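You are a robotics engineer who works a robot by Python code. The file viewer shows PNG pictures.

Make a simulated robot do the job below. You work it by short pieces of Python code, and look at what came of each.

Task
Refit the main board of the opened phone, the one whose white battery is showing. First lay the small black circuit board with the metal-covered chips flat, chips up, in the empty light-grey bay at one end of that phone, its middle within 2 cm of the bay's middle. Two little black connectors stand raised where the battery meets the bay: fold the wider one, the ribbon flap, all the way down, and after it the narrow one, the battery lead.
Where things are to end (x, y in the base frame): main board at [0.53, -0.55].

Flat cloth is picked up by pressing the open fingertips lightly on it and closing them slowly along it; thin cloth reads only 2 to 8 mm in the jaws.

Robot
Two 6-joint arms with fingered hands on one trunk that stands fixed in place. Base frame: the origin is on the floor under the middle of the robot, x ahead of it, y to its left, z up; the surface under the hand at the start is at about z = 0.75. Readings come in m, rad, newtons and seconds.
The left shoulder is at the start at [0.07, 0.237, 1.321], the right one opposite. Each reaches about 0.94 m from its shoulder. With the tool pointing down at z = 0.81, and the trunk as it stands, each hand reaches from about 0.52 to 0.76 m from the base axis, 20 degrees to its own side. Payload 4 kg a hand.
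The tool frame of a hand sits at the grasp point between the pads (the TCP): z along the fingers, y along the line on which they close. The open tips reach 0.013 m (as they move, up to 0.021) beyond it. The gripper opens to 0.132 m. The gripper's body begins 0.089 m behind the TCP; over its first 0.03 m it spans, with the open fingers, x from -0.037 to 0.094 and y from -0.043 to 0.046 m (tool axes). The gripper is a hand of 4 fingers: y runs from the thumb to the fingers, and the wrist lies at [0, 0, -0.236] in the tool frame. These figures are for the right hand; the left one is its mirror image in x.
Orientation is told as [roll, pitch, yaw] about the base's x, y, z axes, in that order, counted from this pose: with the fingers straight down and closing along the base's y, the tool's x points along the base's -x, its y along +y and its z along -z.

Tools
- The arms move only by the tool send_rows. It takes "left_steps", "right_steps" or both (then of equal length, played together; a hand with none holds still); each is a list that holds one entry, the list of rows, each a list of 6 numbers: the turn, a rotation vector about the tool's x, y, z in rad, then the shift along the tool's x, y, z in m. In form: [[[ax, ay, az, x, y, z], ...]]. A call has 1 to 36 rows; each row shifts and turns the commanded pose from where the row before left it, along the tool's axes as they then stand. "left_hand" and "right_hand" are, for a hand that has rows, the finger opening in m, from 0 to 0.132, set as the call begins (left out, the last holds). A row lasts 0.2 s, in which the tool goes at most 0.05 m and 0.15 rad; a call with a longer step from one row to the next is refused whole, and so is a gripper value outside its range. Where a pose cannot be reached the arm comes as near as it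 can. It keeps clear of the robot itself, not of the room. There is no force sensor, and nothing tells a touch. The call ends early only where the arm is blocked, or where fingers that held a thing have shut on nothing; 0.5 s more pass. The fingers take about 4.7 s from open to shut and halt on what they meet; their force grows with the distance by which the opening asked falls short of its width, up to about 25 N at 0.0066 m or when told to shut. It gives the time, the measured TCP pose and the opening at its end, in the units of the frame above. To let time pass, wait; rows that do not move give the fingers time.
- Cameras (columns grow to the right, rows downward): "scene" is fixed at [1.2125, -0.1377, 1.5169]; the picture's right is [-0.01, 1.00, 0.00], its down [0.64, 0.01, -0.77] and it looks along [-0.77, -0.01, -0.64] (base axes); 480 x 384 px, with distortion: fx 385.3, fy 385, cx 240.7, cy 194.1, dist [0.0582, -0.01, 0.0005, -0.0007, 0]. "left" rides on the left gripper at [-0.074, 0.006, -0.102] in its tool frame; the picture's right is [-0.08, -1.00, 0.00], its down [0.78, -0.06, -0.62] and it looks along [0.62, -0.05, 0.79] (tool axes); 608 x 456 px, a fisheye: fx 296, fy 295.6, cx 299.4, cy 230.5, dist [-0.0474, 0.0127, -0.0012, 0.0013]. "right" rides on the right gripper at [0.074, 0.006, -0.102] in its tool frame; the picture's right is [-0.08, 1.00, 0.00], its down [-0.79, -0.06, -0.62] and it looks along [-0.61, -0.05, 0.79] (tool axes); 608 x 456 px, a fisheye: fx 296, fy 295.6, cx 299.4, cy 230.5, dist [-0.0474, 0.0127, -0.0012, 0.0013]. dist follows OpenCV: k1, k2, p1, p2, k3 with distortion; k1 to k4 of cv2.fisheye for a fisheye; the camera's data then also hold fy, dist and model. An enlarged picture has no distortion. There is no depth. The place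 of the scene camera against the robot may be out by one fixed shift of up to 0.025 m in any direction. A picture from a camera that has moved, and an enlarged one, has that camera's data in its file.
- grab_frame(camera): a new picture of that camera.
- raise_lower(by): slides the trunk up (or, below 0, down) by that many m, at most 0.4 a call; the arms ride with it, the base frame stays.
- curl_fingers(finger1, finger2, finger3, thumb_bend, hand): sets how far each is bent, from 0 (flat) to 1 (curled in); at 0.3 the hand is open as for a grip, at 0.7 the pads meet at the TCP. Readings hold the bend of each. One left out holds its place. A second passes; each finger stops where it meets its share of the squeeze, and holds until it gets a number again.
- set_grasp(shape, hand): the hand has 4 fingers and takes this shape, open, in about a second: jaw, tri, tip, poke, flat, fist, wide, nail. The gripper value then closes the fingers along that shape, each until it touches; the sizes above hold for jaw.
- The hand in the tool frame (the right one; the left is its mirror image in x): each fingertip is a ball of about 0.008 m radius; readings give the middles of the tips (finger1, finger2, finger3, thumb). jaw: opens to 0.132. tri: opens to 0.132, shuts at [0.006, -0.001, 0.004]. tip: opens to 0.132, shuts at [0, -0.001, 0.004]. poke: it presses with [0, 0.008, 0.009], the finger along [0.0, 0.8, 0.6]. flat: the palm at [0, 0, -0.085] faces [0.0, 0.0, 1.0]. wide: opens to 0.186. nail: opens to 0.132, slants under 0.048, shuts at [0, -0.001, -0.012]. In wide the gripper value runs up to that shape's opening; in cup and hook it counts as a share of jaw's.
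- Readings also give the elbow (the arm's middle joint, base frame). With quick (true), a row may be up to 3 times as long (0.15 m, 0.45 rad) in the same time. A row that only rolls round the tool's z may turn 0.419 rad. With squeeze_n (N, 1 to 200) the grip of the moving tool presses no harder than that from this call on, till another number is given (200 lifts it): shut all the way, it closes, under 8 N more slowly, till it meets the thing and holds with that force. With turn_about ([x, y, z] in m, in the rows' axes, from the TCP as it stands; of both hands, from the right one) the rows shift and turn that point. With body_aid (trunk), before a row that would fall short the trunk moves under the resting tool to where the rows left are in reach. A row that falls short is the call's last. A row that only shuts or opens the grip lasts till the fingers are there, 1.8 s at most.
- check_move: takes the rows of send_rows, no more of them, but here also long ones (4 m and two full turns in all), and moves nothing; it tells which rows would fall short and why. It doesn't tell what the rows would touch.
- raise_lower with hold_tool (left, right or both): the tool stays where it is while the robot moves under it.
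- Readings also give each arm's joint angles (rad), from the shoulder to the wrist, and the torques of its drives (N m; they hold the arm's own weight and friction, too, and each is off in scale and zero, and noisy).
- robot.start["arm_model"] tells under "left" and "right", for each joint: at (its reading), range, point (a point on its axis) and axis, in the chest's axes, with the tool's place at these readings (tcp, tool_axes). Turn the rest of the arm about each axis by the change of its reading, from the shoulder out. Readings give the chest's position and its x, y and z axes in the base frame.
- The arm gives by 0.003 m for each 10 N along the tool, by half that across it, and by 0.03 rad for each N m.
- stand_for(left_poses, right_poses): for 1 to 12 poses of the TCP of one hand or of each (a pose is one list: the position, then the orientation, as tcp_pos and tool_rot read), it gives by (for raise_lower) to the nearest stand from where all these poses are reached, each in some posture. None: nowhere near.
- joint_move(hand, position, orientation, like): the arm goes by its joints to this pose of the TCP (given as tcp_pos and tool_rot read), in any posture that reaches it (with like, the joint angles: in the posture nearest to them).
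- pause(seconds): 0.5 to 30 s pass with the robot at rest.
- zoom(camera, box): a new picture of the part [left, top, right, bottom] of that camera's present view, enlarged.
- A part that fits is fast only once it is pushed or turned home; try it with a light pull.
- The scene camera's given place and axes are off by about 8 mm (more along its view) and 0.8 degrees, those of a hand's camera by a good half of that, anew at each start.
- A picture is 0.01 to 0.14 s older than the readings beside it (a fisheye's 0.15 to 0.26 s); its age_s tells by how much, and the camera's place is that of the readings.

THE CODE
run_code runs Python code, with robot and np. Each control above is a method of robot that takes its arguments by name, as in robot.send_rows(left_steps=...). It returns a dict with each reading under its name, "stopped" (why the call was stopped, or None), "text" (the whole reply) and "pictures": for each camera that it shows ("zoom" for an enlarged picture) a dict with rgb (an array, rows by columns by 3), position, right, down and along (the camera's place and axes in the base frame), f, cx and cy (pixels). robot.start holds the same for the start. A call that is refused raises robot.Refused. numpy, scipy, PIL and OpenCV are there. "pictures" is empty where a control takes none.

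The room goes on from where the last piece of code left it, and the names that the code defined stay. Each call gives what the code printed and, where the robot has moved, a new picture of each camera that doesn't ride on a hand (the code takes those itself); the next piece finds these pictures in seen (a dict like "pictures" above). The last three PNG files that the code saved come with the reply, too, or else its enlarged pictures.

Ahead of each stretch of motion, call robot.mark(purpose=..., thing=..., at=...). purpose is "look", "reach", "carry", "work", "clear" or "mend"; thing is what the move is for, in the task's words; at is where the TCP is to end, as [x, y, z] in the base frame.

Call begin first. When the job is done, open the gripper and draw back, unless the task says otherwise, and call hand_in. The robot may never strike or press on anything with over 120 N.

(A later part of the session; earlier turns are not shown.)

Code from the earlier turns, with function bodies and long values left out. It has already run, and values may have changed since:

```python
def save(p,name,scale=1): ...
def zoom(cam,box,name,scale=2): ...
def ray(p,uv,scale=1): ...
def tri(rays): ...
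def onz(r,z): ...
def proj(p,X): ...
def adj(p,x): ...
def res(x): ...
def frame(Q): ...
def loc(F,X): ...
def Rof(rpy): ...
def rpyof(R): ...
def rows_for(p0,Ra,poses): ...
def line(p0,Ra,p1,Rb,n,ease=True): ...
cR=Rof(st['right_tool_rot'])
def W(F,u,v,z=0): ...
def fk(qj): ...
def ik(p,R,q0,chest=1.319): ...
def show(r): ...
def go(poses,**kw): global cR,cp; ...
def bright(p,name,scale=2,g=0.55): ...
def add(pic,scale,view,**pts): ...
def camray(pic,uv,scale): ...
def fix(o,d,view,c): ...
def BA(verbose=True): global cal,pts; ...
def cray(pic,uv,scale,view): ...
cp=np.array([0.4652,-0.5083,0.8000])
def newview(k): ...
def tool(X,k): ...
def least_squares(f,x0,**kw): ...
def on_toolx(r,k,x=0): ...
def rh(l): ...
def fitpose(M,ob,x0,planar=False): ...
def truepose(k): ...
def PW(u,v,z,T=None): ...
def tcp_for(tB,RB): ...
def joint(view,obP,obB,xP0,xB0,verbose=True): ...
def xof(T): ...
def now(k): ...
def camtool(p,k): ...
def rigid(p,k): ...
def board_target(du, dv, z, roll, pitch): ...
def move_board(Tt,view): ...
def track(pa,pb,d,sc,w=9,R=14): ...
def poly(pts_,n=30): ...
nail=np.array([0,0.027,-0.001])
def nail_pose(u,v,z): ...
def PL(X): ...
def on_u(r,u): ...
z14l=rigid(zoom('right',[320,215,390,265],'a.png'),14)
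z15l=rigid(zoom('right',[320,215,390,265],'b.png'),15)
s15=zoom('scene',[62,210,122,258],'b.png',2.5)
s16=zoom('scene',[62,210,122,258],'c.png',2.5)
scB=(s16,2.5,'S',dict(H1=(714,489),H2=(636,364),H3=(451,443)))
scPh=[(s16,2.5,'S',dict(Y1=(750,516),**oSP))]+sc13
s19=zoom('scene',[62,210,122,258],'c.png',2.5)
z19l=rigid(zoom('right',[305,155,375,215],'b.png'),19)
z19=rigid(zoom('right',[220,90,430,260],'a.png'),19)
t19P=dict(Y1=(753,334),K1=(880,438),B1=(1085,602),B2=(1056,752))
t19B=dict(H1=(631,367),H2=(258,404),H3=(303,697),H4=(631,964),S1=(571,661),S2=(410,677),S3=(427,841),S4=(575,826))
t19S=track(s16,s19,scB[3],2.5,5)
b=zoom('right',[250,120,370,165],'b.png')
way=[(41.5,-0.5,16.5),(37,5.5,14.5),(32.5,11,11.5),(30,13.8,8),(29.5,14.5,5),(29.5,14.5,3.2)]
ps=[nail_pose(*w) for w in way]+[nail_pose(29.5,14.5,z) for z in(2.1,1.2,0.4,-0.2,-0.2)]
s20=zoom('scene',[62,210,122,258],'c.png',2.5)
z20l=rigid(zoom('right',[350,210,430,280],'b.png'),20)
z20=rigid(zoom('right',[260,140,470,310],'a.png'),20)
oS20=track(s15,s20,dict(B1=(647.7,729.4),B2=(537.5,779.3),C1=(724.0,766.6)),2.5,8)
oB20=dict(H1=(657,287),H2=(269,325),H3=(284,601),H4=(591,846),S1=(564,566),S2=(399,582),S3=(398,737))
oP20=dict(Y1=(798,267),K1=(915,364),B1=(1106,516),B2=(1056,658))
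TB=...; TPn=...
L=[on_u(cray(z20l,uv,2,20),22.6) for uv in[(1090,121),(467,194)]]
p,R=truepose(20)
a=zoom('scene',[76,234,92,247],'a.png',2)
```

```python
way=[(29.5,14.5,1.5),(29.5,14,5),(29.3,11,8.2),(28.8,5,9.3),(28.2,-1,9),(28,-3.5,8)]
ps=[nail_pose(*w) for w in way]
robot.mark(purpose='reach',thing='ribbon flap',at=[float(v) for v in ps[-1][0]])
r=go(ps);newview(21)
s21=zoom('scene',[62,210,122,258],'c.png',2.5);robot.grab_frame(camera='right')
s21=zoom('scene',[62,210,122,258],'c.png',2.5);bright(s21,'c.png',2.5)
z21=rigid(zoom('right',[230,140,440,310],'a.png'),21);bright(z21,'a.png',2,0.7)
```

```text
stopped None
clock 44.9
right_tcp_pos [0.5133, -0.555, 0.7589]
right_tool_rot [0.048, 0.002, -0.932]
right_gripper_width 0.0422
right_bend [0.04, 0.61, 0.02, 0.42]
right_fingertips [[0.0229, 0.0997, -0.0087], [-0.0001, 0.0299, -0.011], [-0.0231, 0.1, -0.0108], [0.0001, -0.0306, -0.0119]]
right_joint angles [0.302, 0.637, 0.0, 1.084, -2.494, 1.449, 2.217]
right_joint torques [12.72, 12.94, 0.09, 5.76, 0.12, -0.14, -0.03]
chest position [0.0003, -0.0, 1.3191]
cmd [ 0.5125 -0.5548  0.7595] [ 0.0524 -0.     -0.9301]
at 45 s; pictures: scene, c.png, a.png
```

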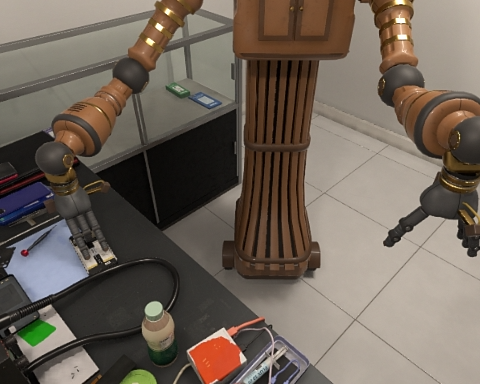

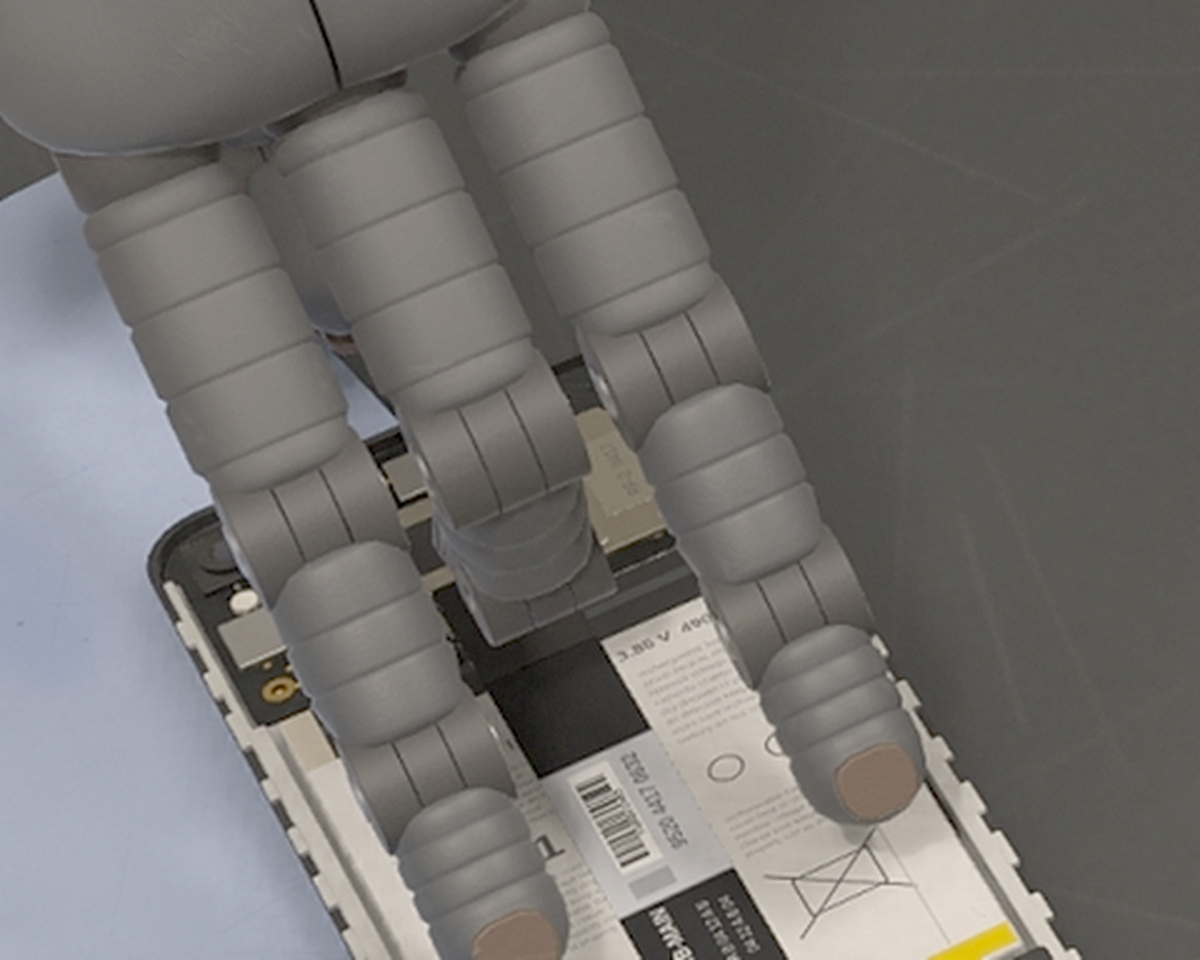

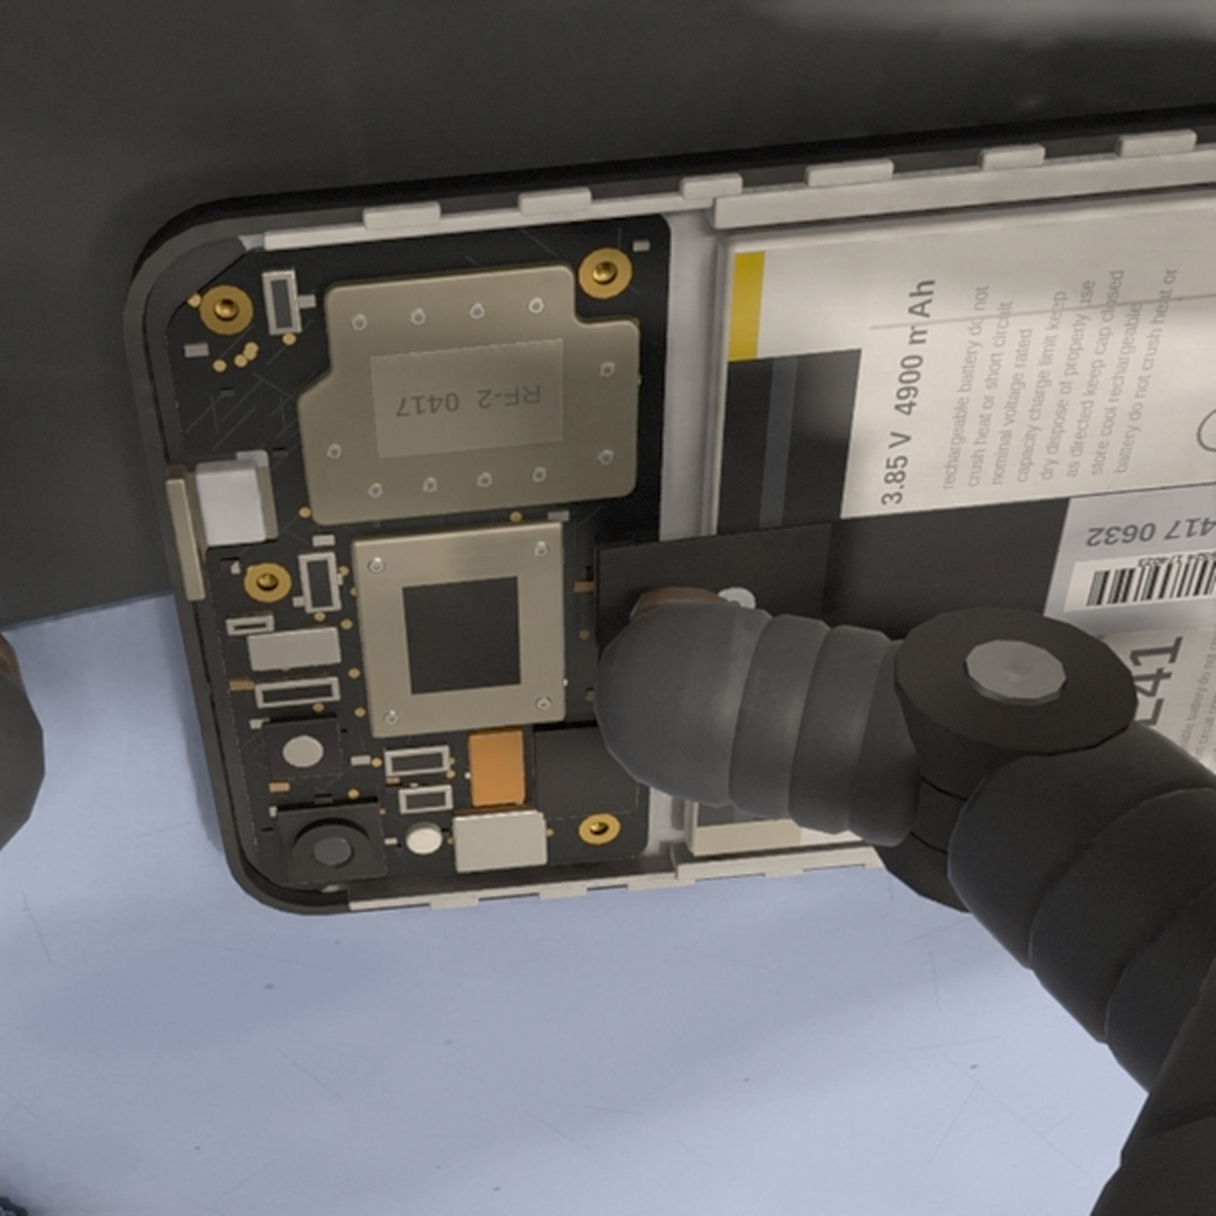

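```python
ps=[nail_pose(28,-3.5,z) for z in(5.5,3.8,2.6,1.7,1.7)]
robot.mark(purpose='work',thing='ribbon flap',at=[float(v) for v in ps[-1][0]])
r=go(ps);newview(22)
s22=zoom('scene',[62,210,122,258],'c.png',2.5);robot.grab_frame(camera='right')
s22=zoom('scene',[62,210,122,258],'c.png',2.5);bright(s22,'c.png',2.5)
z22l=rigid(zoom('right',[320,215,390,265],'b.png'),22);bright(z22l,'b.png',2,0.5)
z22=rigid(zoom('right',[230,140,440,310],'a.png'),22);bright(z22,'a.png',2,0.7)
```

```text
stopped None
clock 46.2
right_tcp_pos [0.5121, -0.556, 0.7532]
right_tool_rot [0.05, 0.002, -0.932]
right_gripper_width 0.0423
right_bend [0.04, 0.61, 0.02, 0.42]
right_fingertips [[0.0229, 0.0997, -0.0087], [-0.0001, 0.0299, -0.011], [-0.0231, 0.1, -0.0108], [0.0001, -0.0306, -0.0119]]
right_joint angles [0.305, 0.632, 0.0, 1.065, -2.499, 1.435, 2.206]
right_joint torques [11.43, 11.91, -0.16, 5.76, 0.07, -0.01, -0.03]
chest position [0.0001, 0.0002, 1.3191]
cmd [ 0.5125 -0.5548  0.7532] [ 0.0524 -0.     -0.9301]
at 46 s; pictures: scene, c.png, b.png, a.png
```

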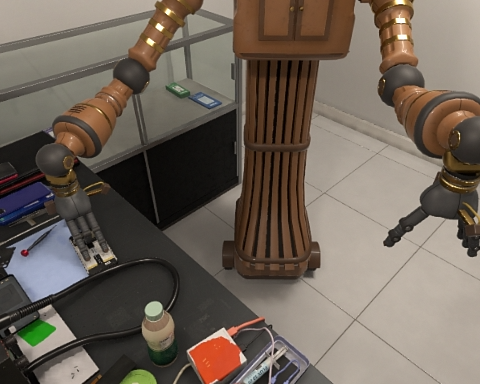

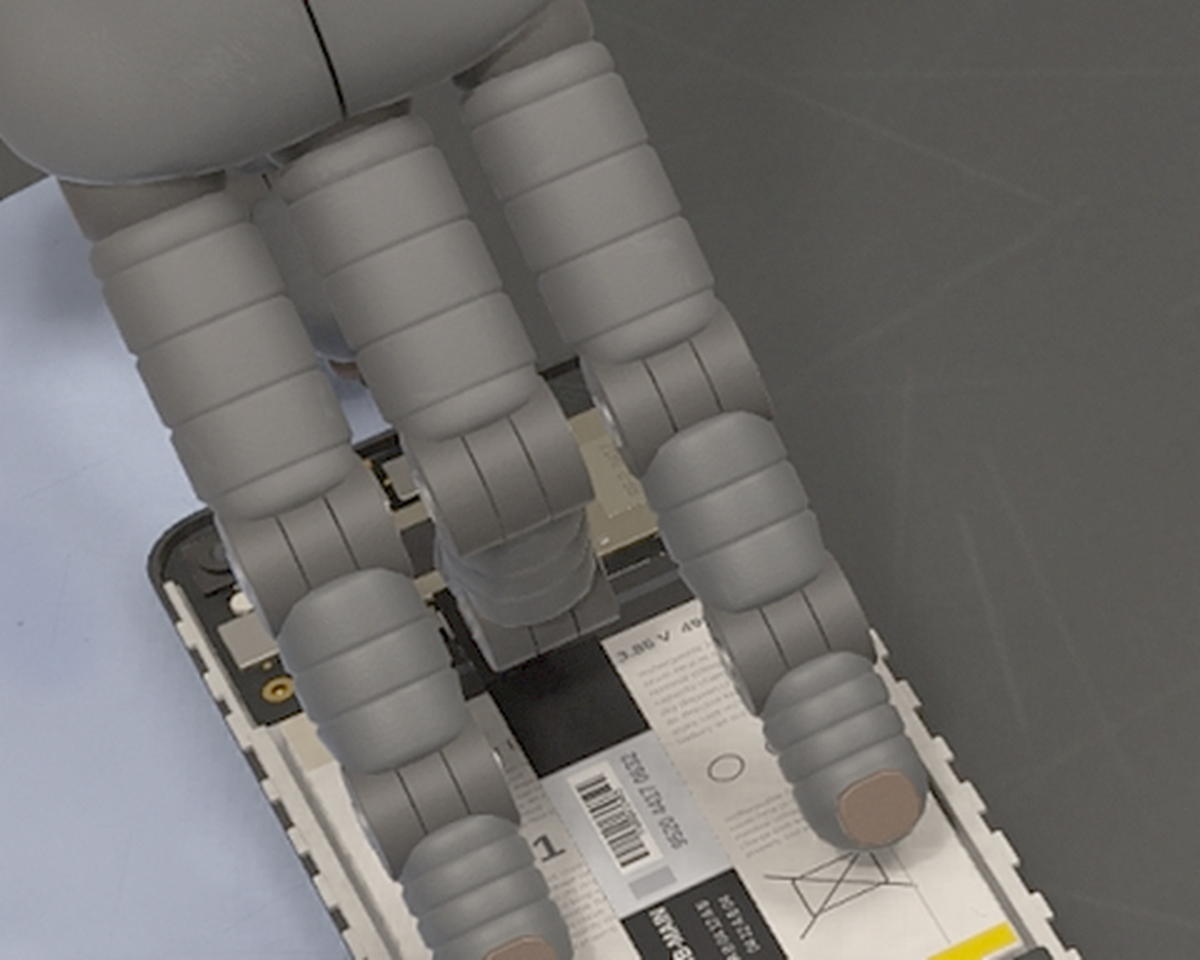

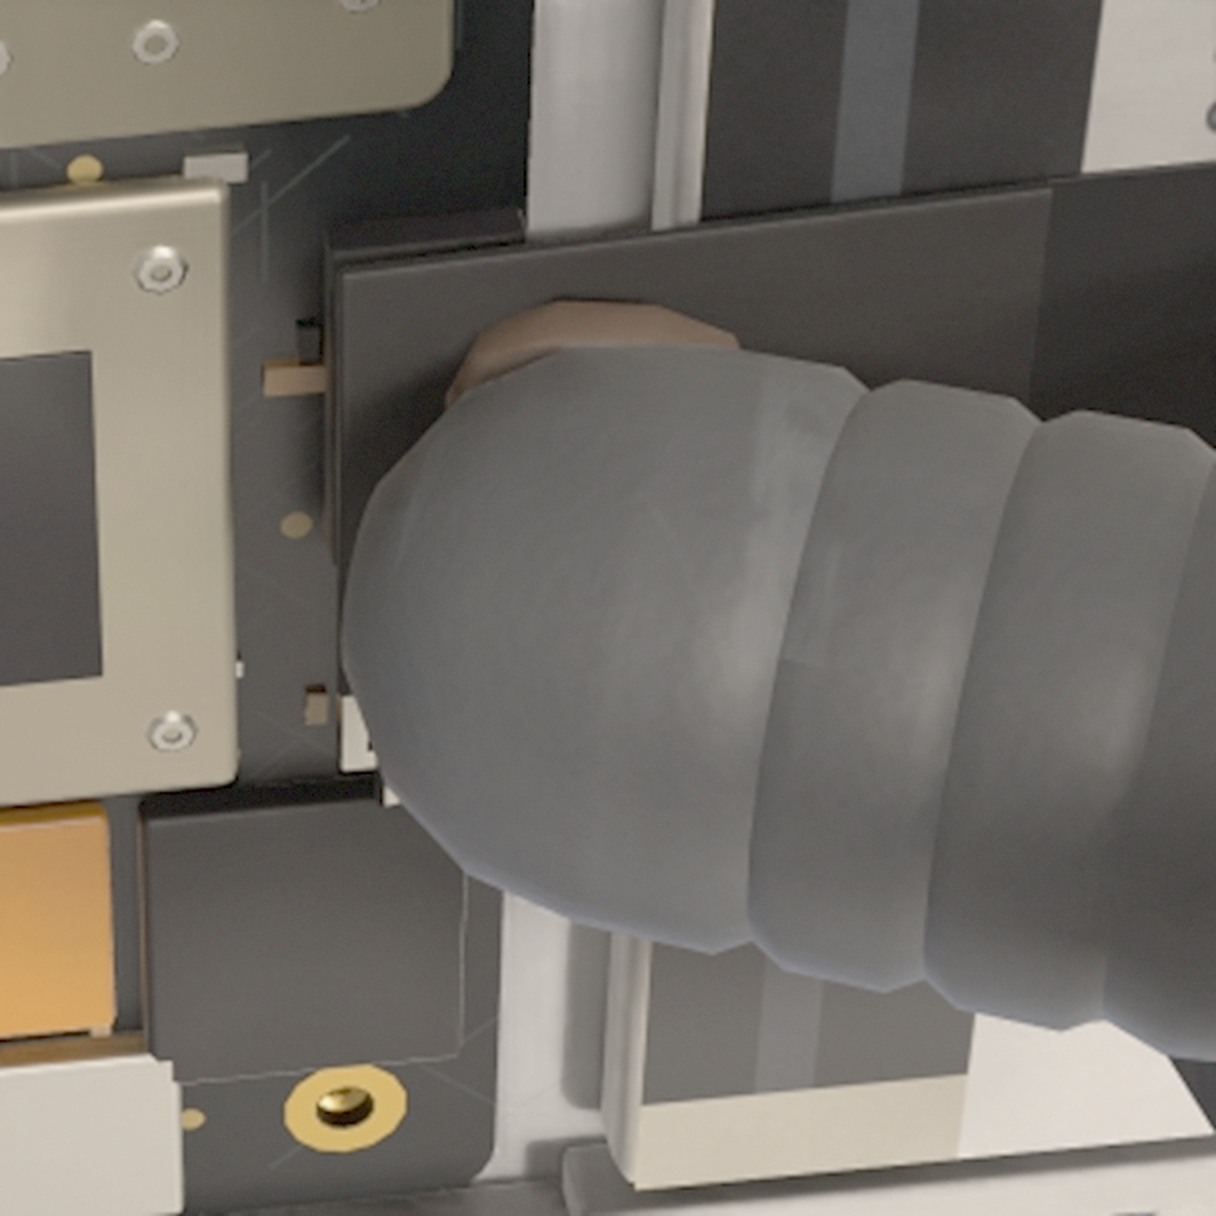

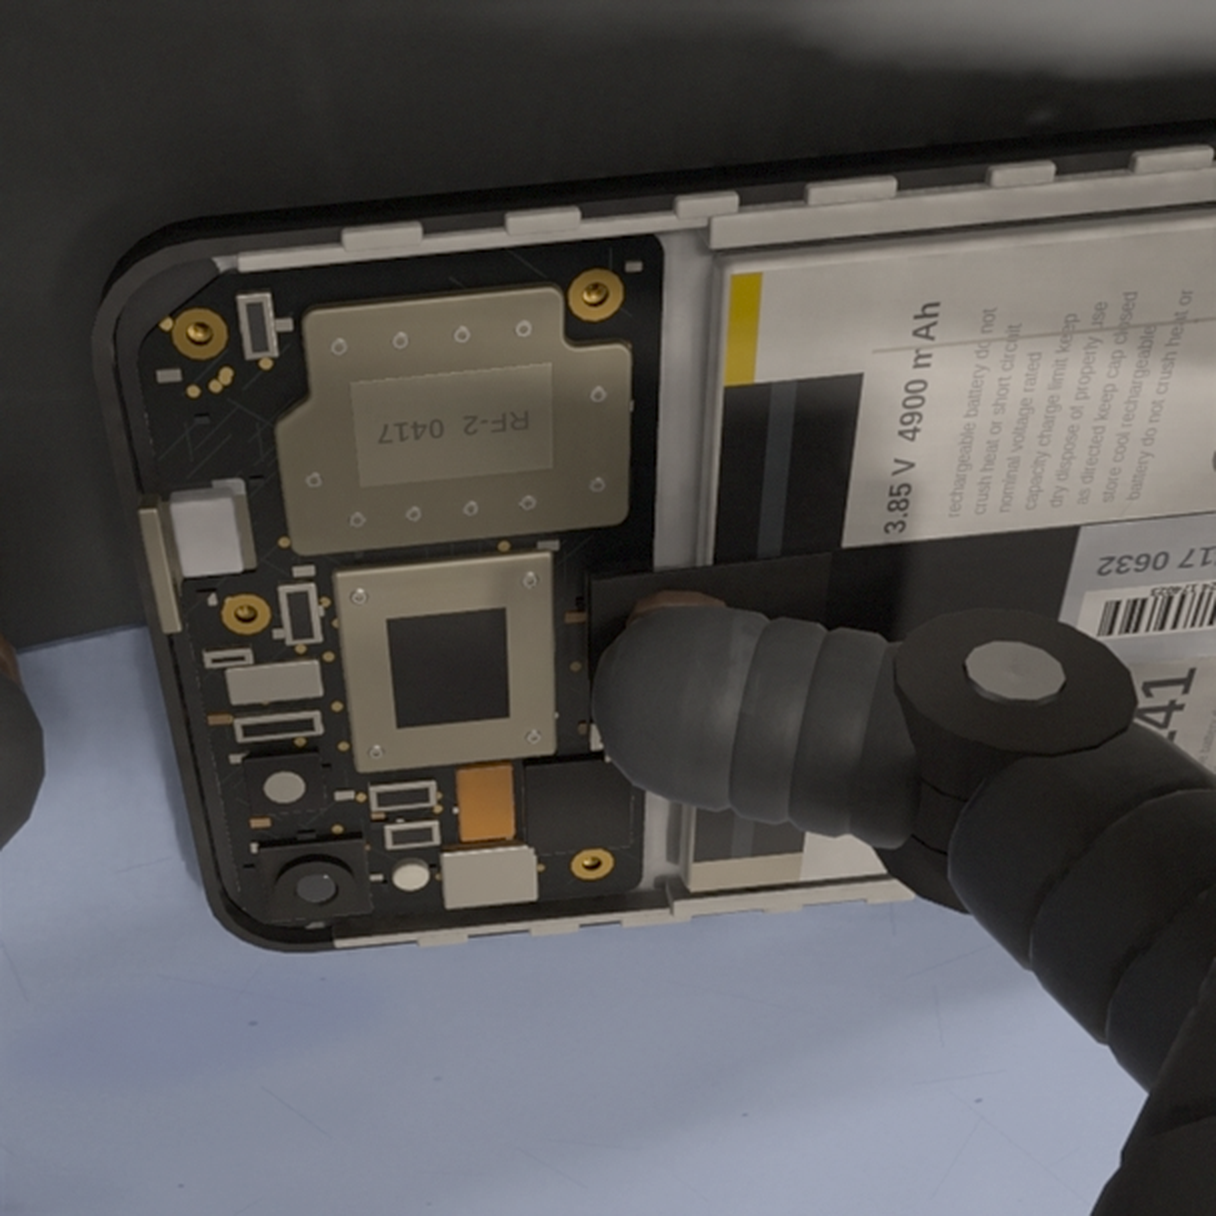

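```python
oB22=dict(H1=(596,295),H2=(200,333),H3=(246,614),H4=(592,864),S1=(530,579),S2=(359,596),S3=(376,750),S4=(534,736))
oP22=dict(Y1=(731,275),K1=(864,372),B1=(1079,526),K2=(693,862))
scPh=[(s20,2.5,'S',oS20)]
TPn,TB=joint(22,[(z22,2,22,oP22)]+scPh,[(z22,2,22,oB22),(s22,2.5,'S',dict(H4=(279,690)))],xof(TPn)[[0,1,5]],xof(TB))
def ang(pic,k,uvs,u):
    L=[on_u(cray(pic,uv,2,k),u) for uv in uvs];print(L,np.degrees(np.arctan2(L[-1][2]-L[0][2],L[-1][1]-L[0][1])))
ang(z22l,22,[(1050,190),(343,273)],22.6)
ang(z22,22,[(831,551),(591,578)],22.6)
p,R=truepose(22);print('nail',PL(p+R@nail))
oB21=dict(H1=(605,273),H2=(227,309),H3=(267,582),H4=(599,829),S1=(541,549),S2=(376,565),S3=(391,717),S4=(544,703))
oP21=dict(Y1=(735,253),K1=(863,348),B1=(1068,497),K2=(698,827))
TPn,TB=joint(21,[(z21,2,21,oP21)]+scPh,[(z21,2,21,oB21),(s21,2.5,'S',dict(H4=(279,690)))],xof(TPn)[[0,1,5]],xof(TB))
ang(z21,21,[(831,522),(599,549)],22.6)
ims=[(np.clip(np.asarray(p['rgb'])[60:170,140:608]/255.,0,1)**0.4*255).astype(np.uint8) for p in(z14l,z15l,z22l)]
save({'rgb':np.vstack(ims)},'a.png',3)
```

```text
cost 16.697463814470794 view err [ 0.0013  0.001   0.0014  0.0003 -0.0009 -0.0001]
phone [ 0.5147 -0.5182  0.7539] -53.142199347831415
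H1 offset du,dv,z mm [-0.0199 -0.1346  0.7719]
H2 offset du,dv,z mm [ 0.0112 -0.1364  0.5243]
H3 offset du,dv,z mm [ 0.0114 -0.1647  0.5493]
H4 offset du,dv,z mm [-0.0197 -0.1995  0.8299]
rel rot deg [ 0.4892 -0.0563  0.0609]
[array([ 22.6   , -18.5478,   4.3187]), array([22.6   ,  0.7861,  4.8789])] 1.659864811204695
[array([ 22.6   , -18.6046,   4.0332]), array([22.6   ,  0.7714,  4.4371])] 1.194369294342121
nail [28.7065 -3.7844  3.0161]
cost 15.882364074453413 view err [-0.0016 -0.0002  0.0011  0.0004 -0.0012  0.0002]
phone [ 0.5149 -0.5182  0.7539] -53.09656773936425
H1 offset du,dv,z mm [-0.0237 -0.2102  0.7585]
H2 offset du,dv,z mm [-0.0433 -0.2115  0.5475]
H3 offset du,dv,z mm [-0.0431 -0.1945  0.6129]
H4 offset du,dv,z mm [-0.0232 -0.1704  0.9102]
rel rot deg [ 0.4172 -0.1472 -0.0404]
[array([ 22.6   , -18.6248,   4.1234]), array([22.6   ,  0.8455,  4.693 ])] 1.6758510313076003
at 46 s; pictures: a.png
```

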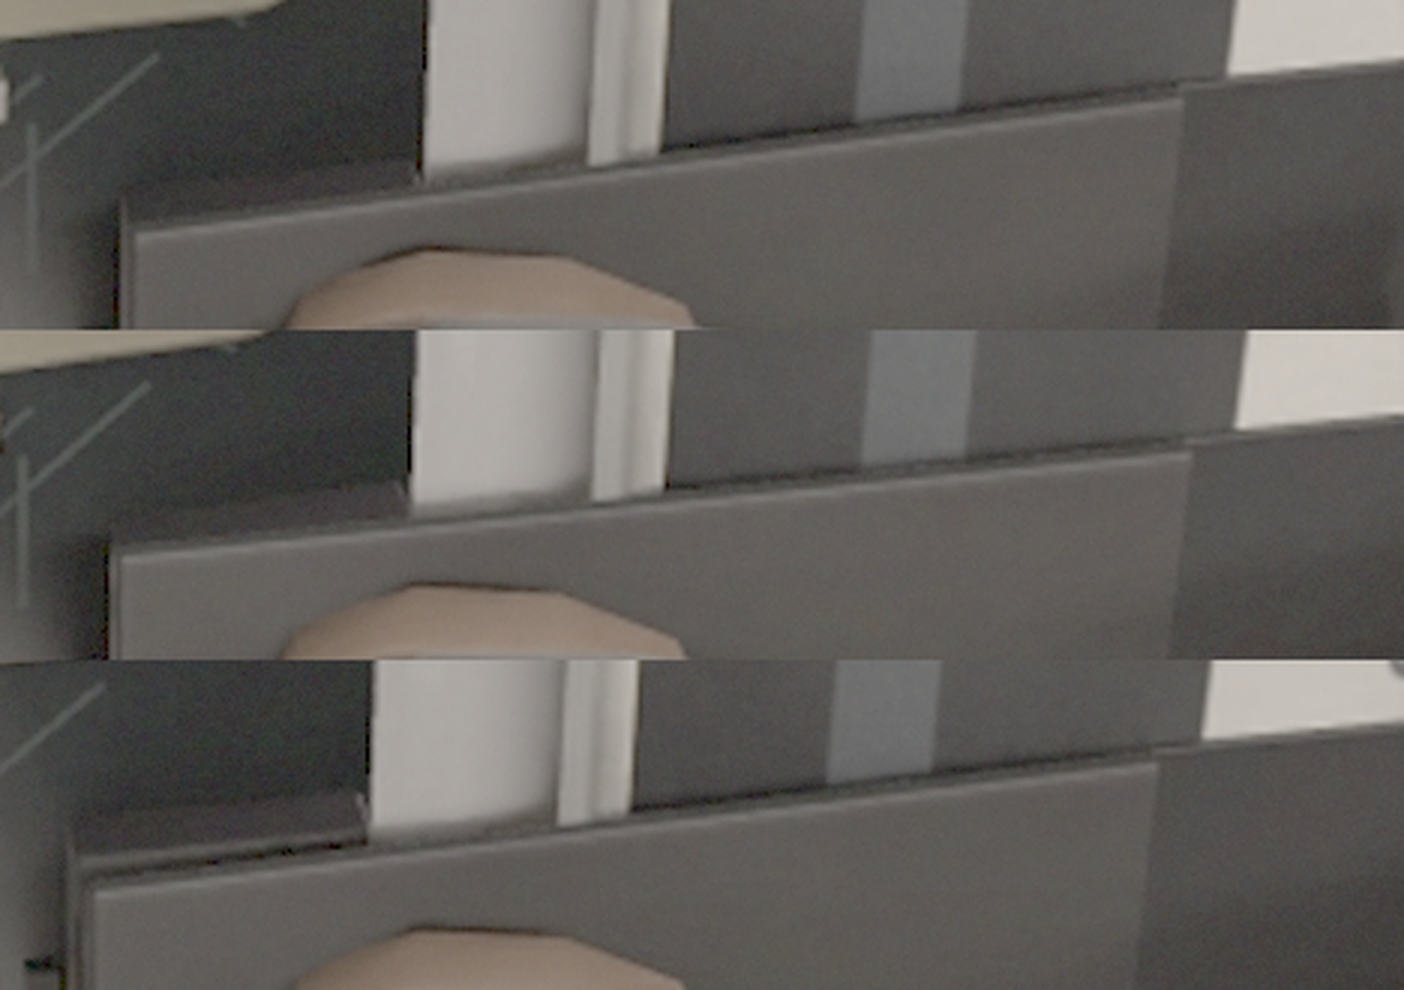

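```python
def strip(ps,name='a.png'):
    ims=[(np.clip(np.asarray(p['rgb'])[60:180,140:608]/255.,0,1)**0.4*255).astype(np.uint8) for p in ps]
    save({'rgb':np.vstack(ims)},name,3)
r=go([(cp+[0,0,-z],cR) for z in(0.0008,0.0015,0.002,0.002)]);newview(23)
zoom('scene',[62,210,122,258],'c.png',2.5);robot.grab_frame(camera='right')
s23=zoom('scene',[62,210,122,258],'c.png',2.5);bright(s23,'c.png',2.5)
z23l=rigid(zoom('right',[320,215,390,265],'b.png'),23);bright(z23l,'b.png',2,0.5)
z23=rigid(zoom('right',[230,140,440,310],'a.png'),23)
strip([z15l,z22l,z23l])
```

```text
stopped None
clock 47.2
right_tcp_pos [0.5131, -0.5535, 0.7528]
right_tool_rot [0.053, 0.002, -0.931]
right_gripper_width 0.0417
right_bend [0.04, 0.62, 0.02, 0.42]
right_fingertips [[0.0229, 0.0997, -0.0087], [0.0002, 0.0286, -0.0116], [-0.0231, 0.1, -0.0108], [0.0001, -0.0306, -0.0119]]
right_joint angles [0.304, 0.632, 0.0, 1.065, -2.494, 1.426, 2.204]
right_joint torques [9.88, 11.96, -0.04, 4.86, 0.06, 0.14, 0.0]
chest position [-0.0002, 0.0005, 1.3192]
cmd [ 0.5125 -0.5548  0.7512] [ 0.0524 -0.     -0.9301]
at 48 s; pictures: scene, c.png, b.png, a.png
```

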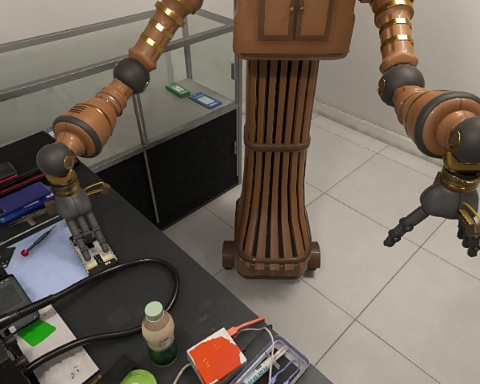

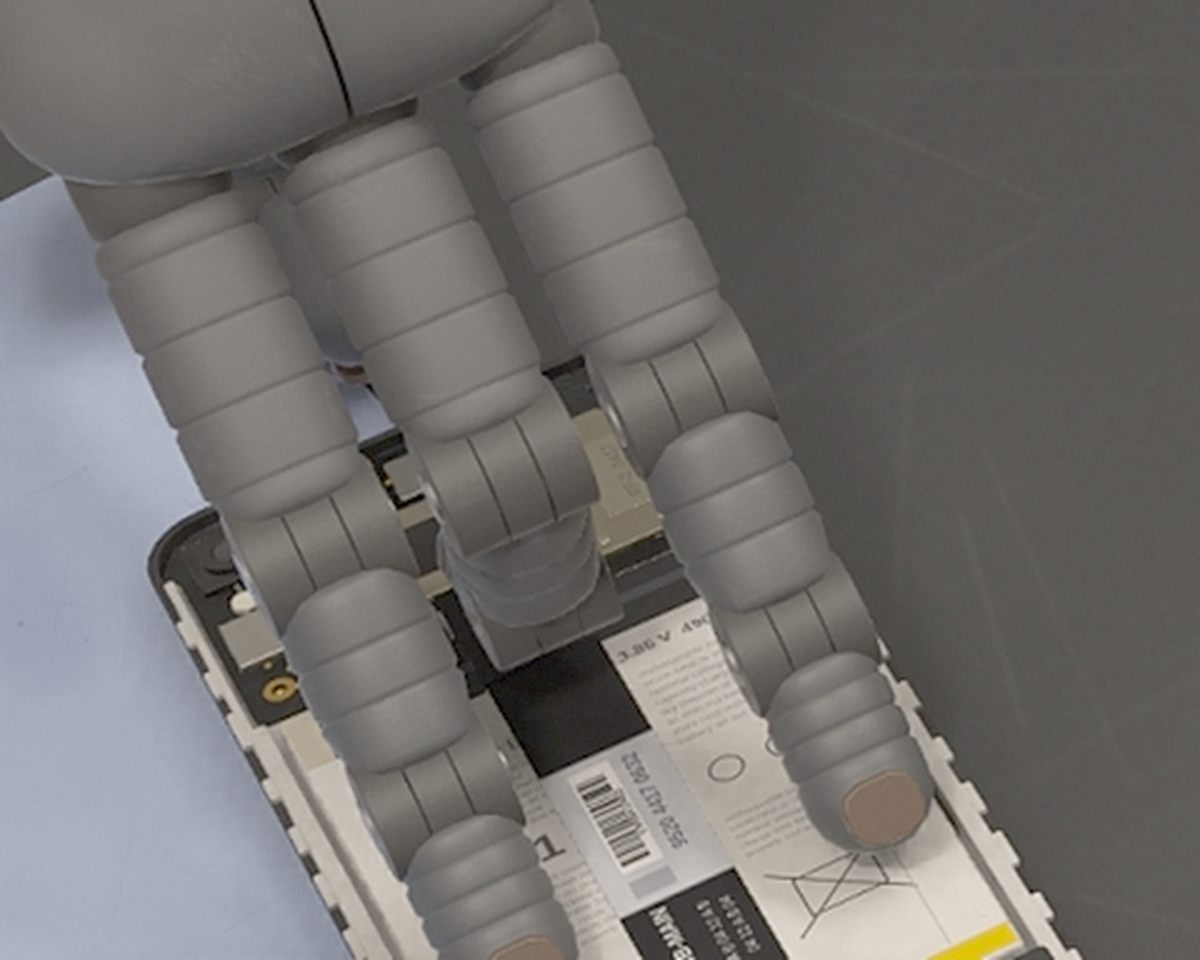

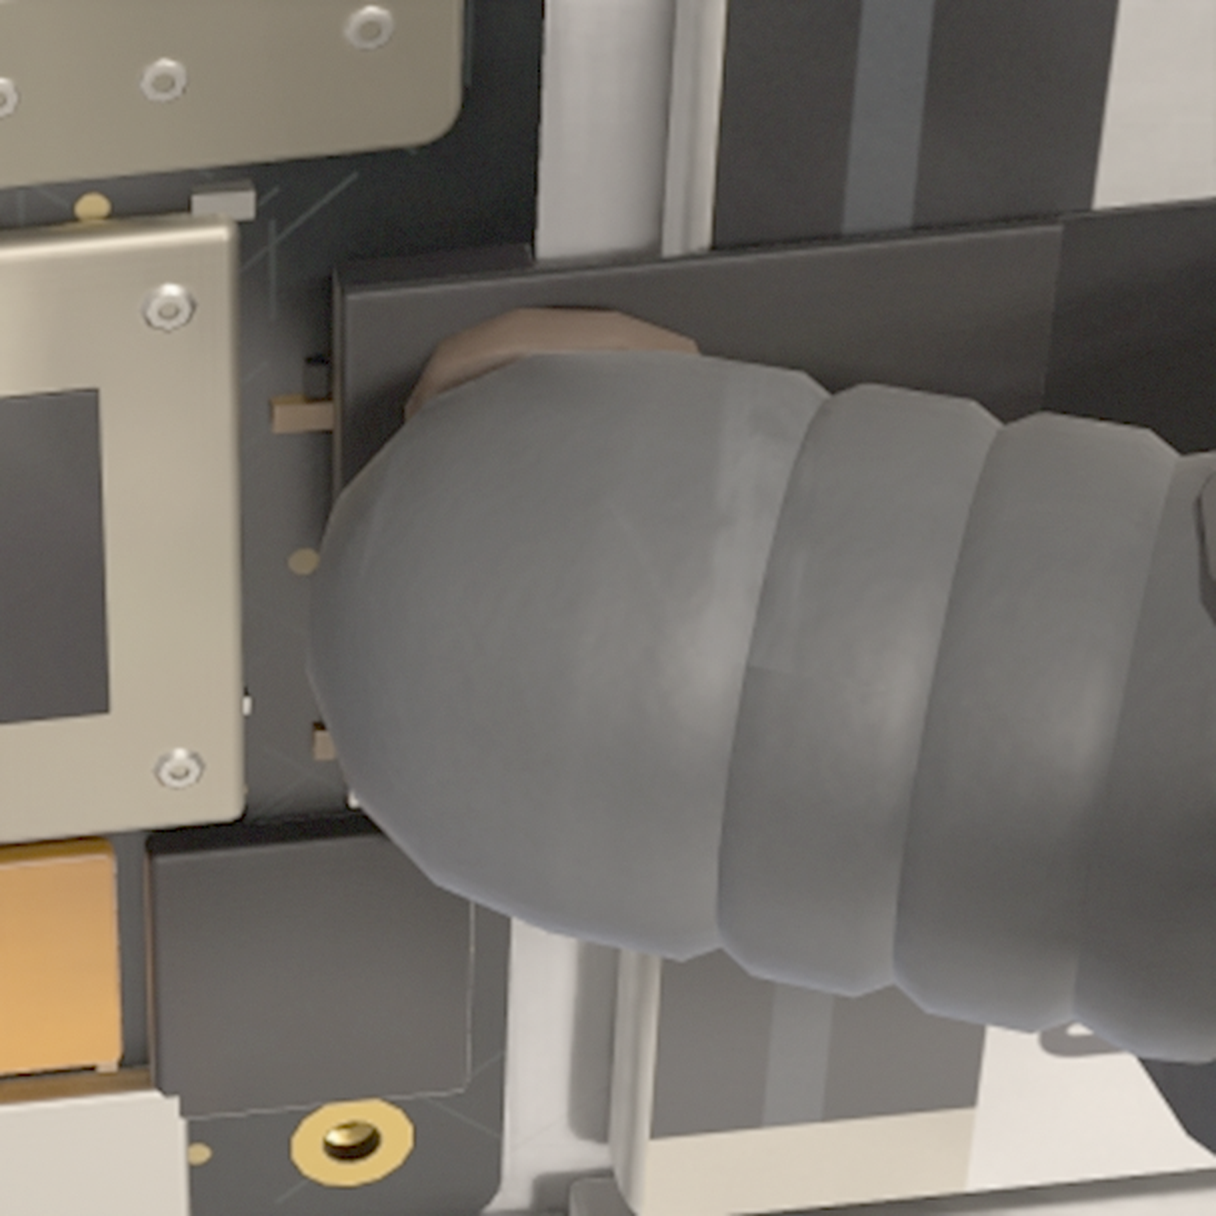

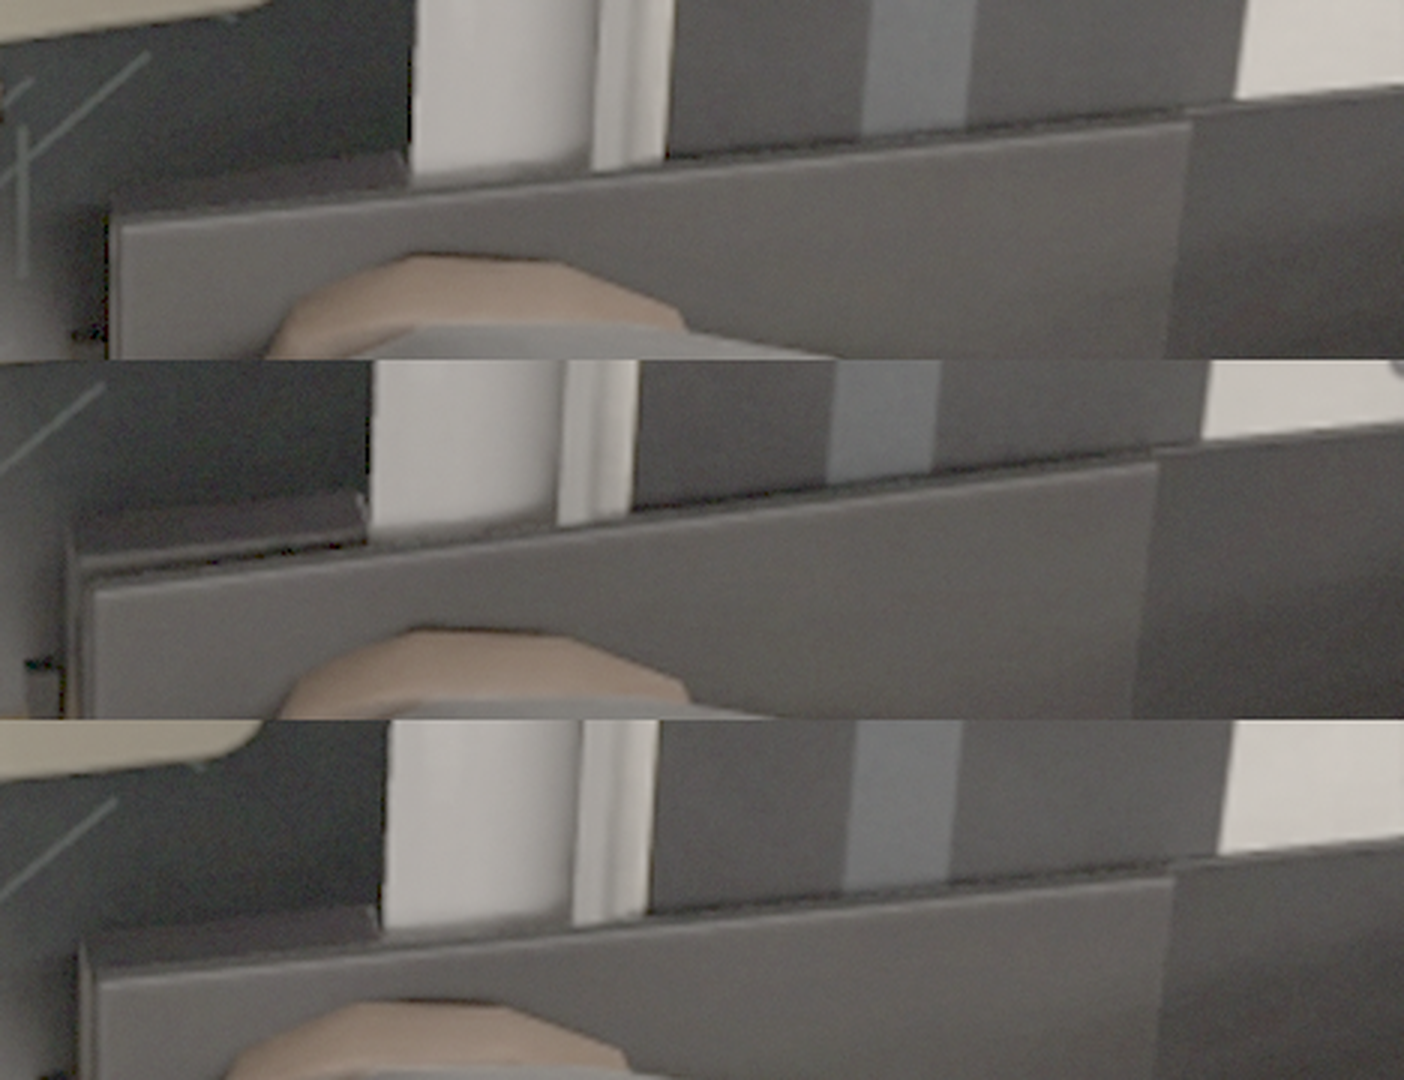

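```python
way=[(28,-3.5,2.5),(28.2,-3.5,6),(31,-3.4,8),(37,-3.2,8.5),(42,-3,8),(43.4,-3,7)]
ps=[nail_pose(*w) for w in way]
robot.mark(purpose='reach',thing='battery lead',at=[float(v) for v in ps[-1][0]])
r=go(ps);newview(24)
zoom('scene',[62,210,122,258],'c.png',2.5);robot.grab_frame(camera='right')
s24=zoom('scene',[62,210,122,258],'c.png',2.5);bright(s24,'c.png',2.5)
z24l=rigid(zoom('right',[315,185,395,255],'b.png'),24);bright(z24l,'b.png',2,0.5)
z24=rigid(zoom('right',[220,110,430,280],'a.png'),24);bright(z24,'a.png',2,0.7)
```

```text
stopped None
clock 49.1
right_tcp_pos [0.5229, -0.5677, 0.7591]
right_tool_rot [0.049, 0.003, -0.932]
right_gripper_width 0.0422
right_bend [0.04, 0.61, 0.02, 0.42]
right_fingertips [[0.0229, 0.0997, -0.0087], [-0.0008, 0.0298, -0.0114], [-0.0231, 0.1, -0.0108], [0.0001, -0.0306, -0.0119]]
right_joint angles [0.36, 0.634, 0.0, 0.995, -2.506, 1.428, 2.166]
right_joint torques [12.89, 12.32, -0.12, 6.51, 0.13, -0.11, -0.01]
chest position [0.0003, -0.0, 1.3191]
cmd [ 0.5215 -0.5675  0.7585] [ 0.0524 -0.     -0.9301]
at 49 s; pictures: scene, c.png, b.png, a.png
```

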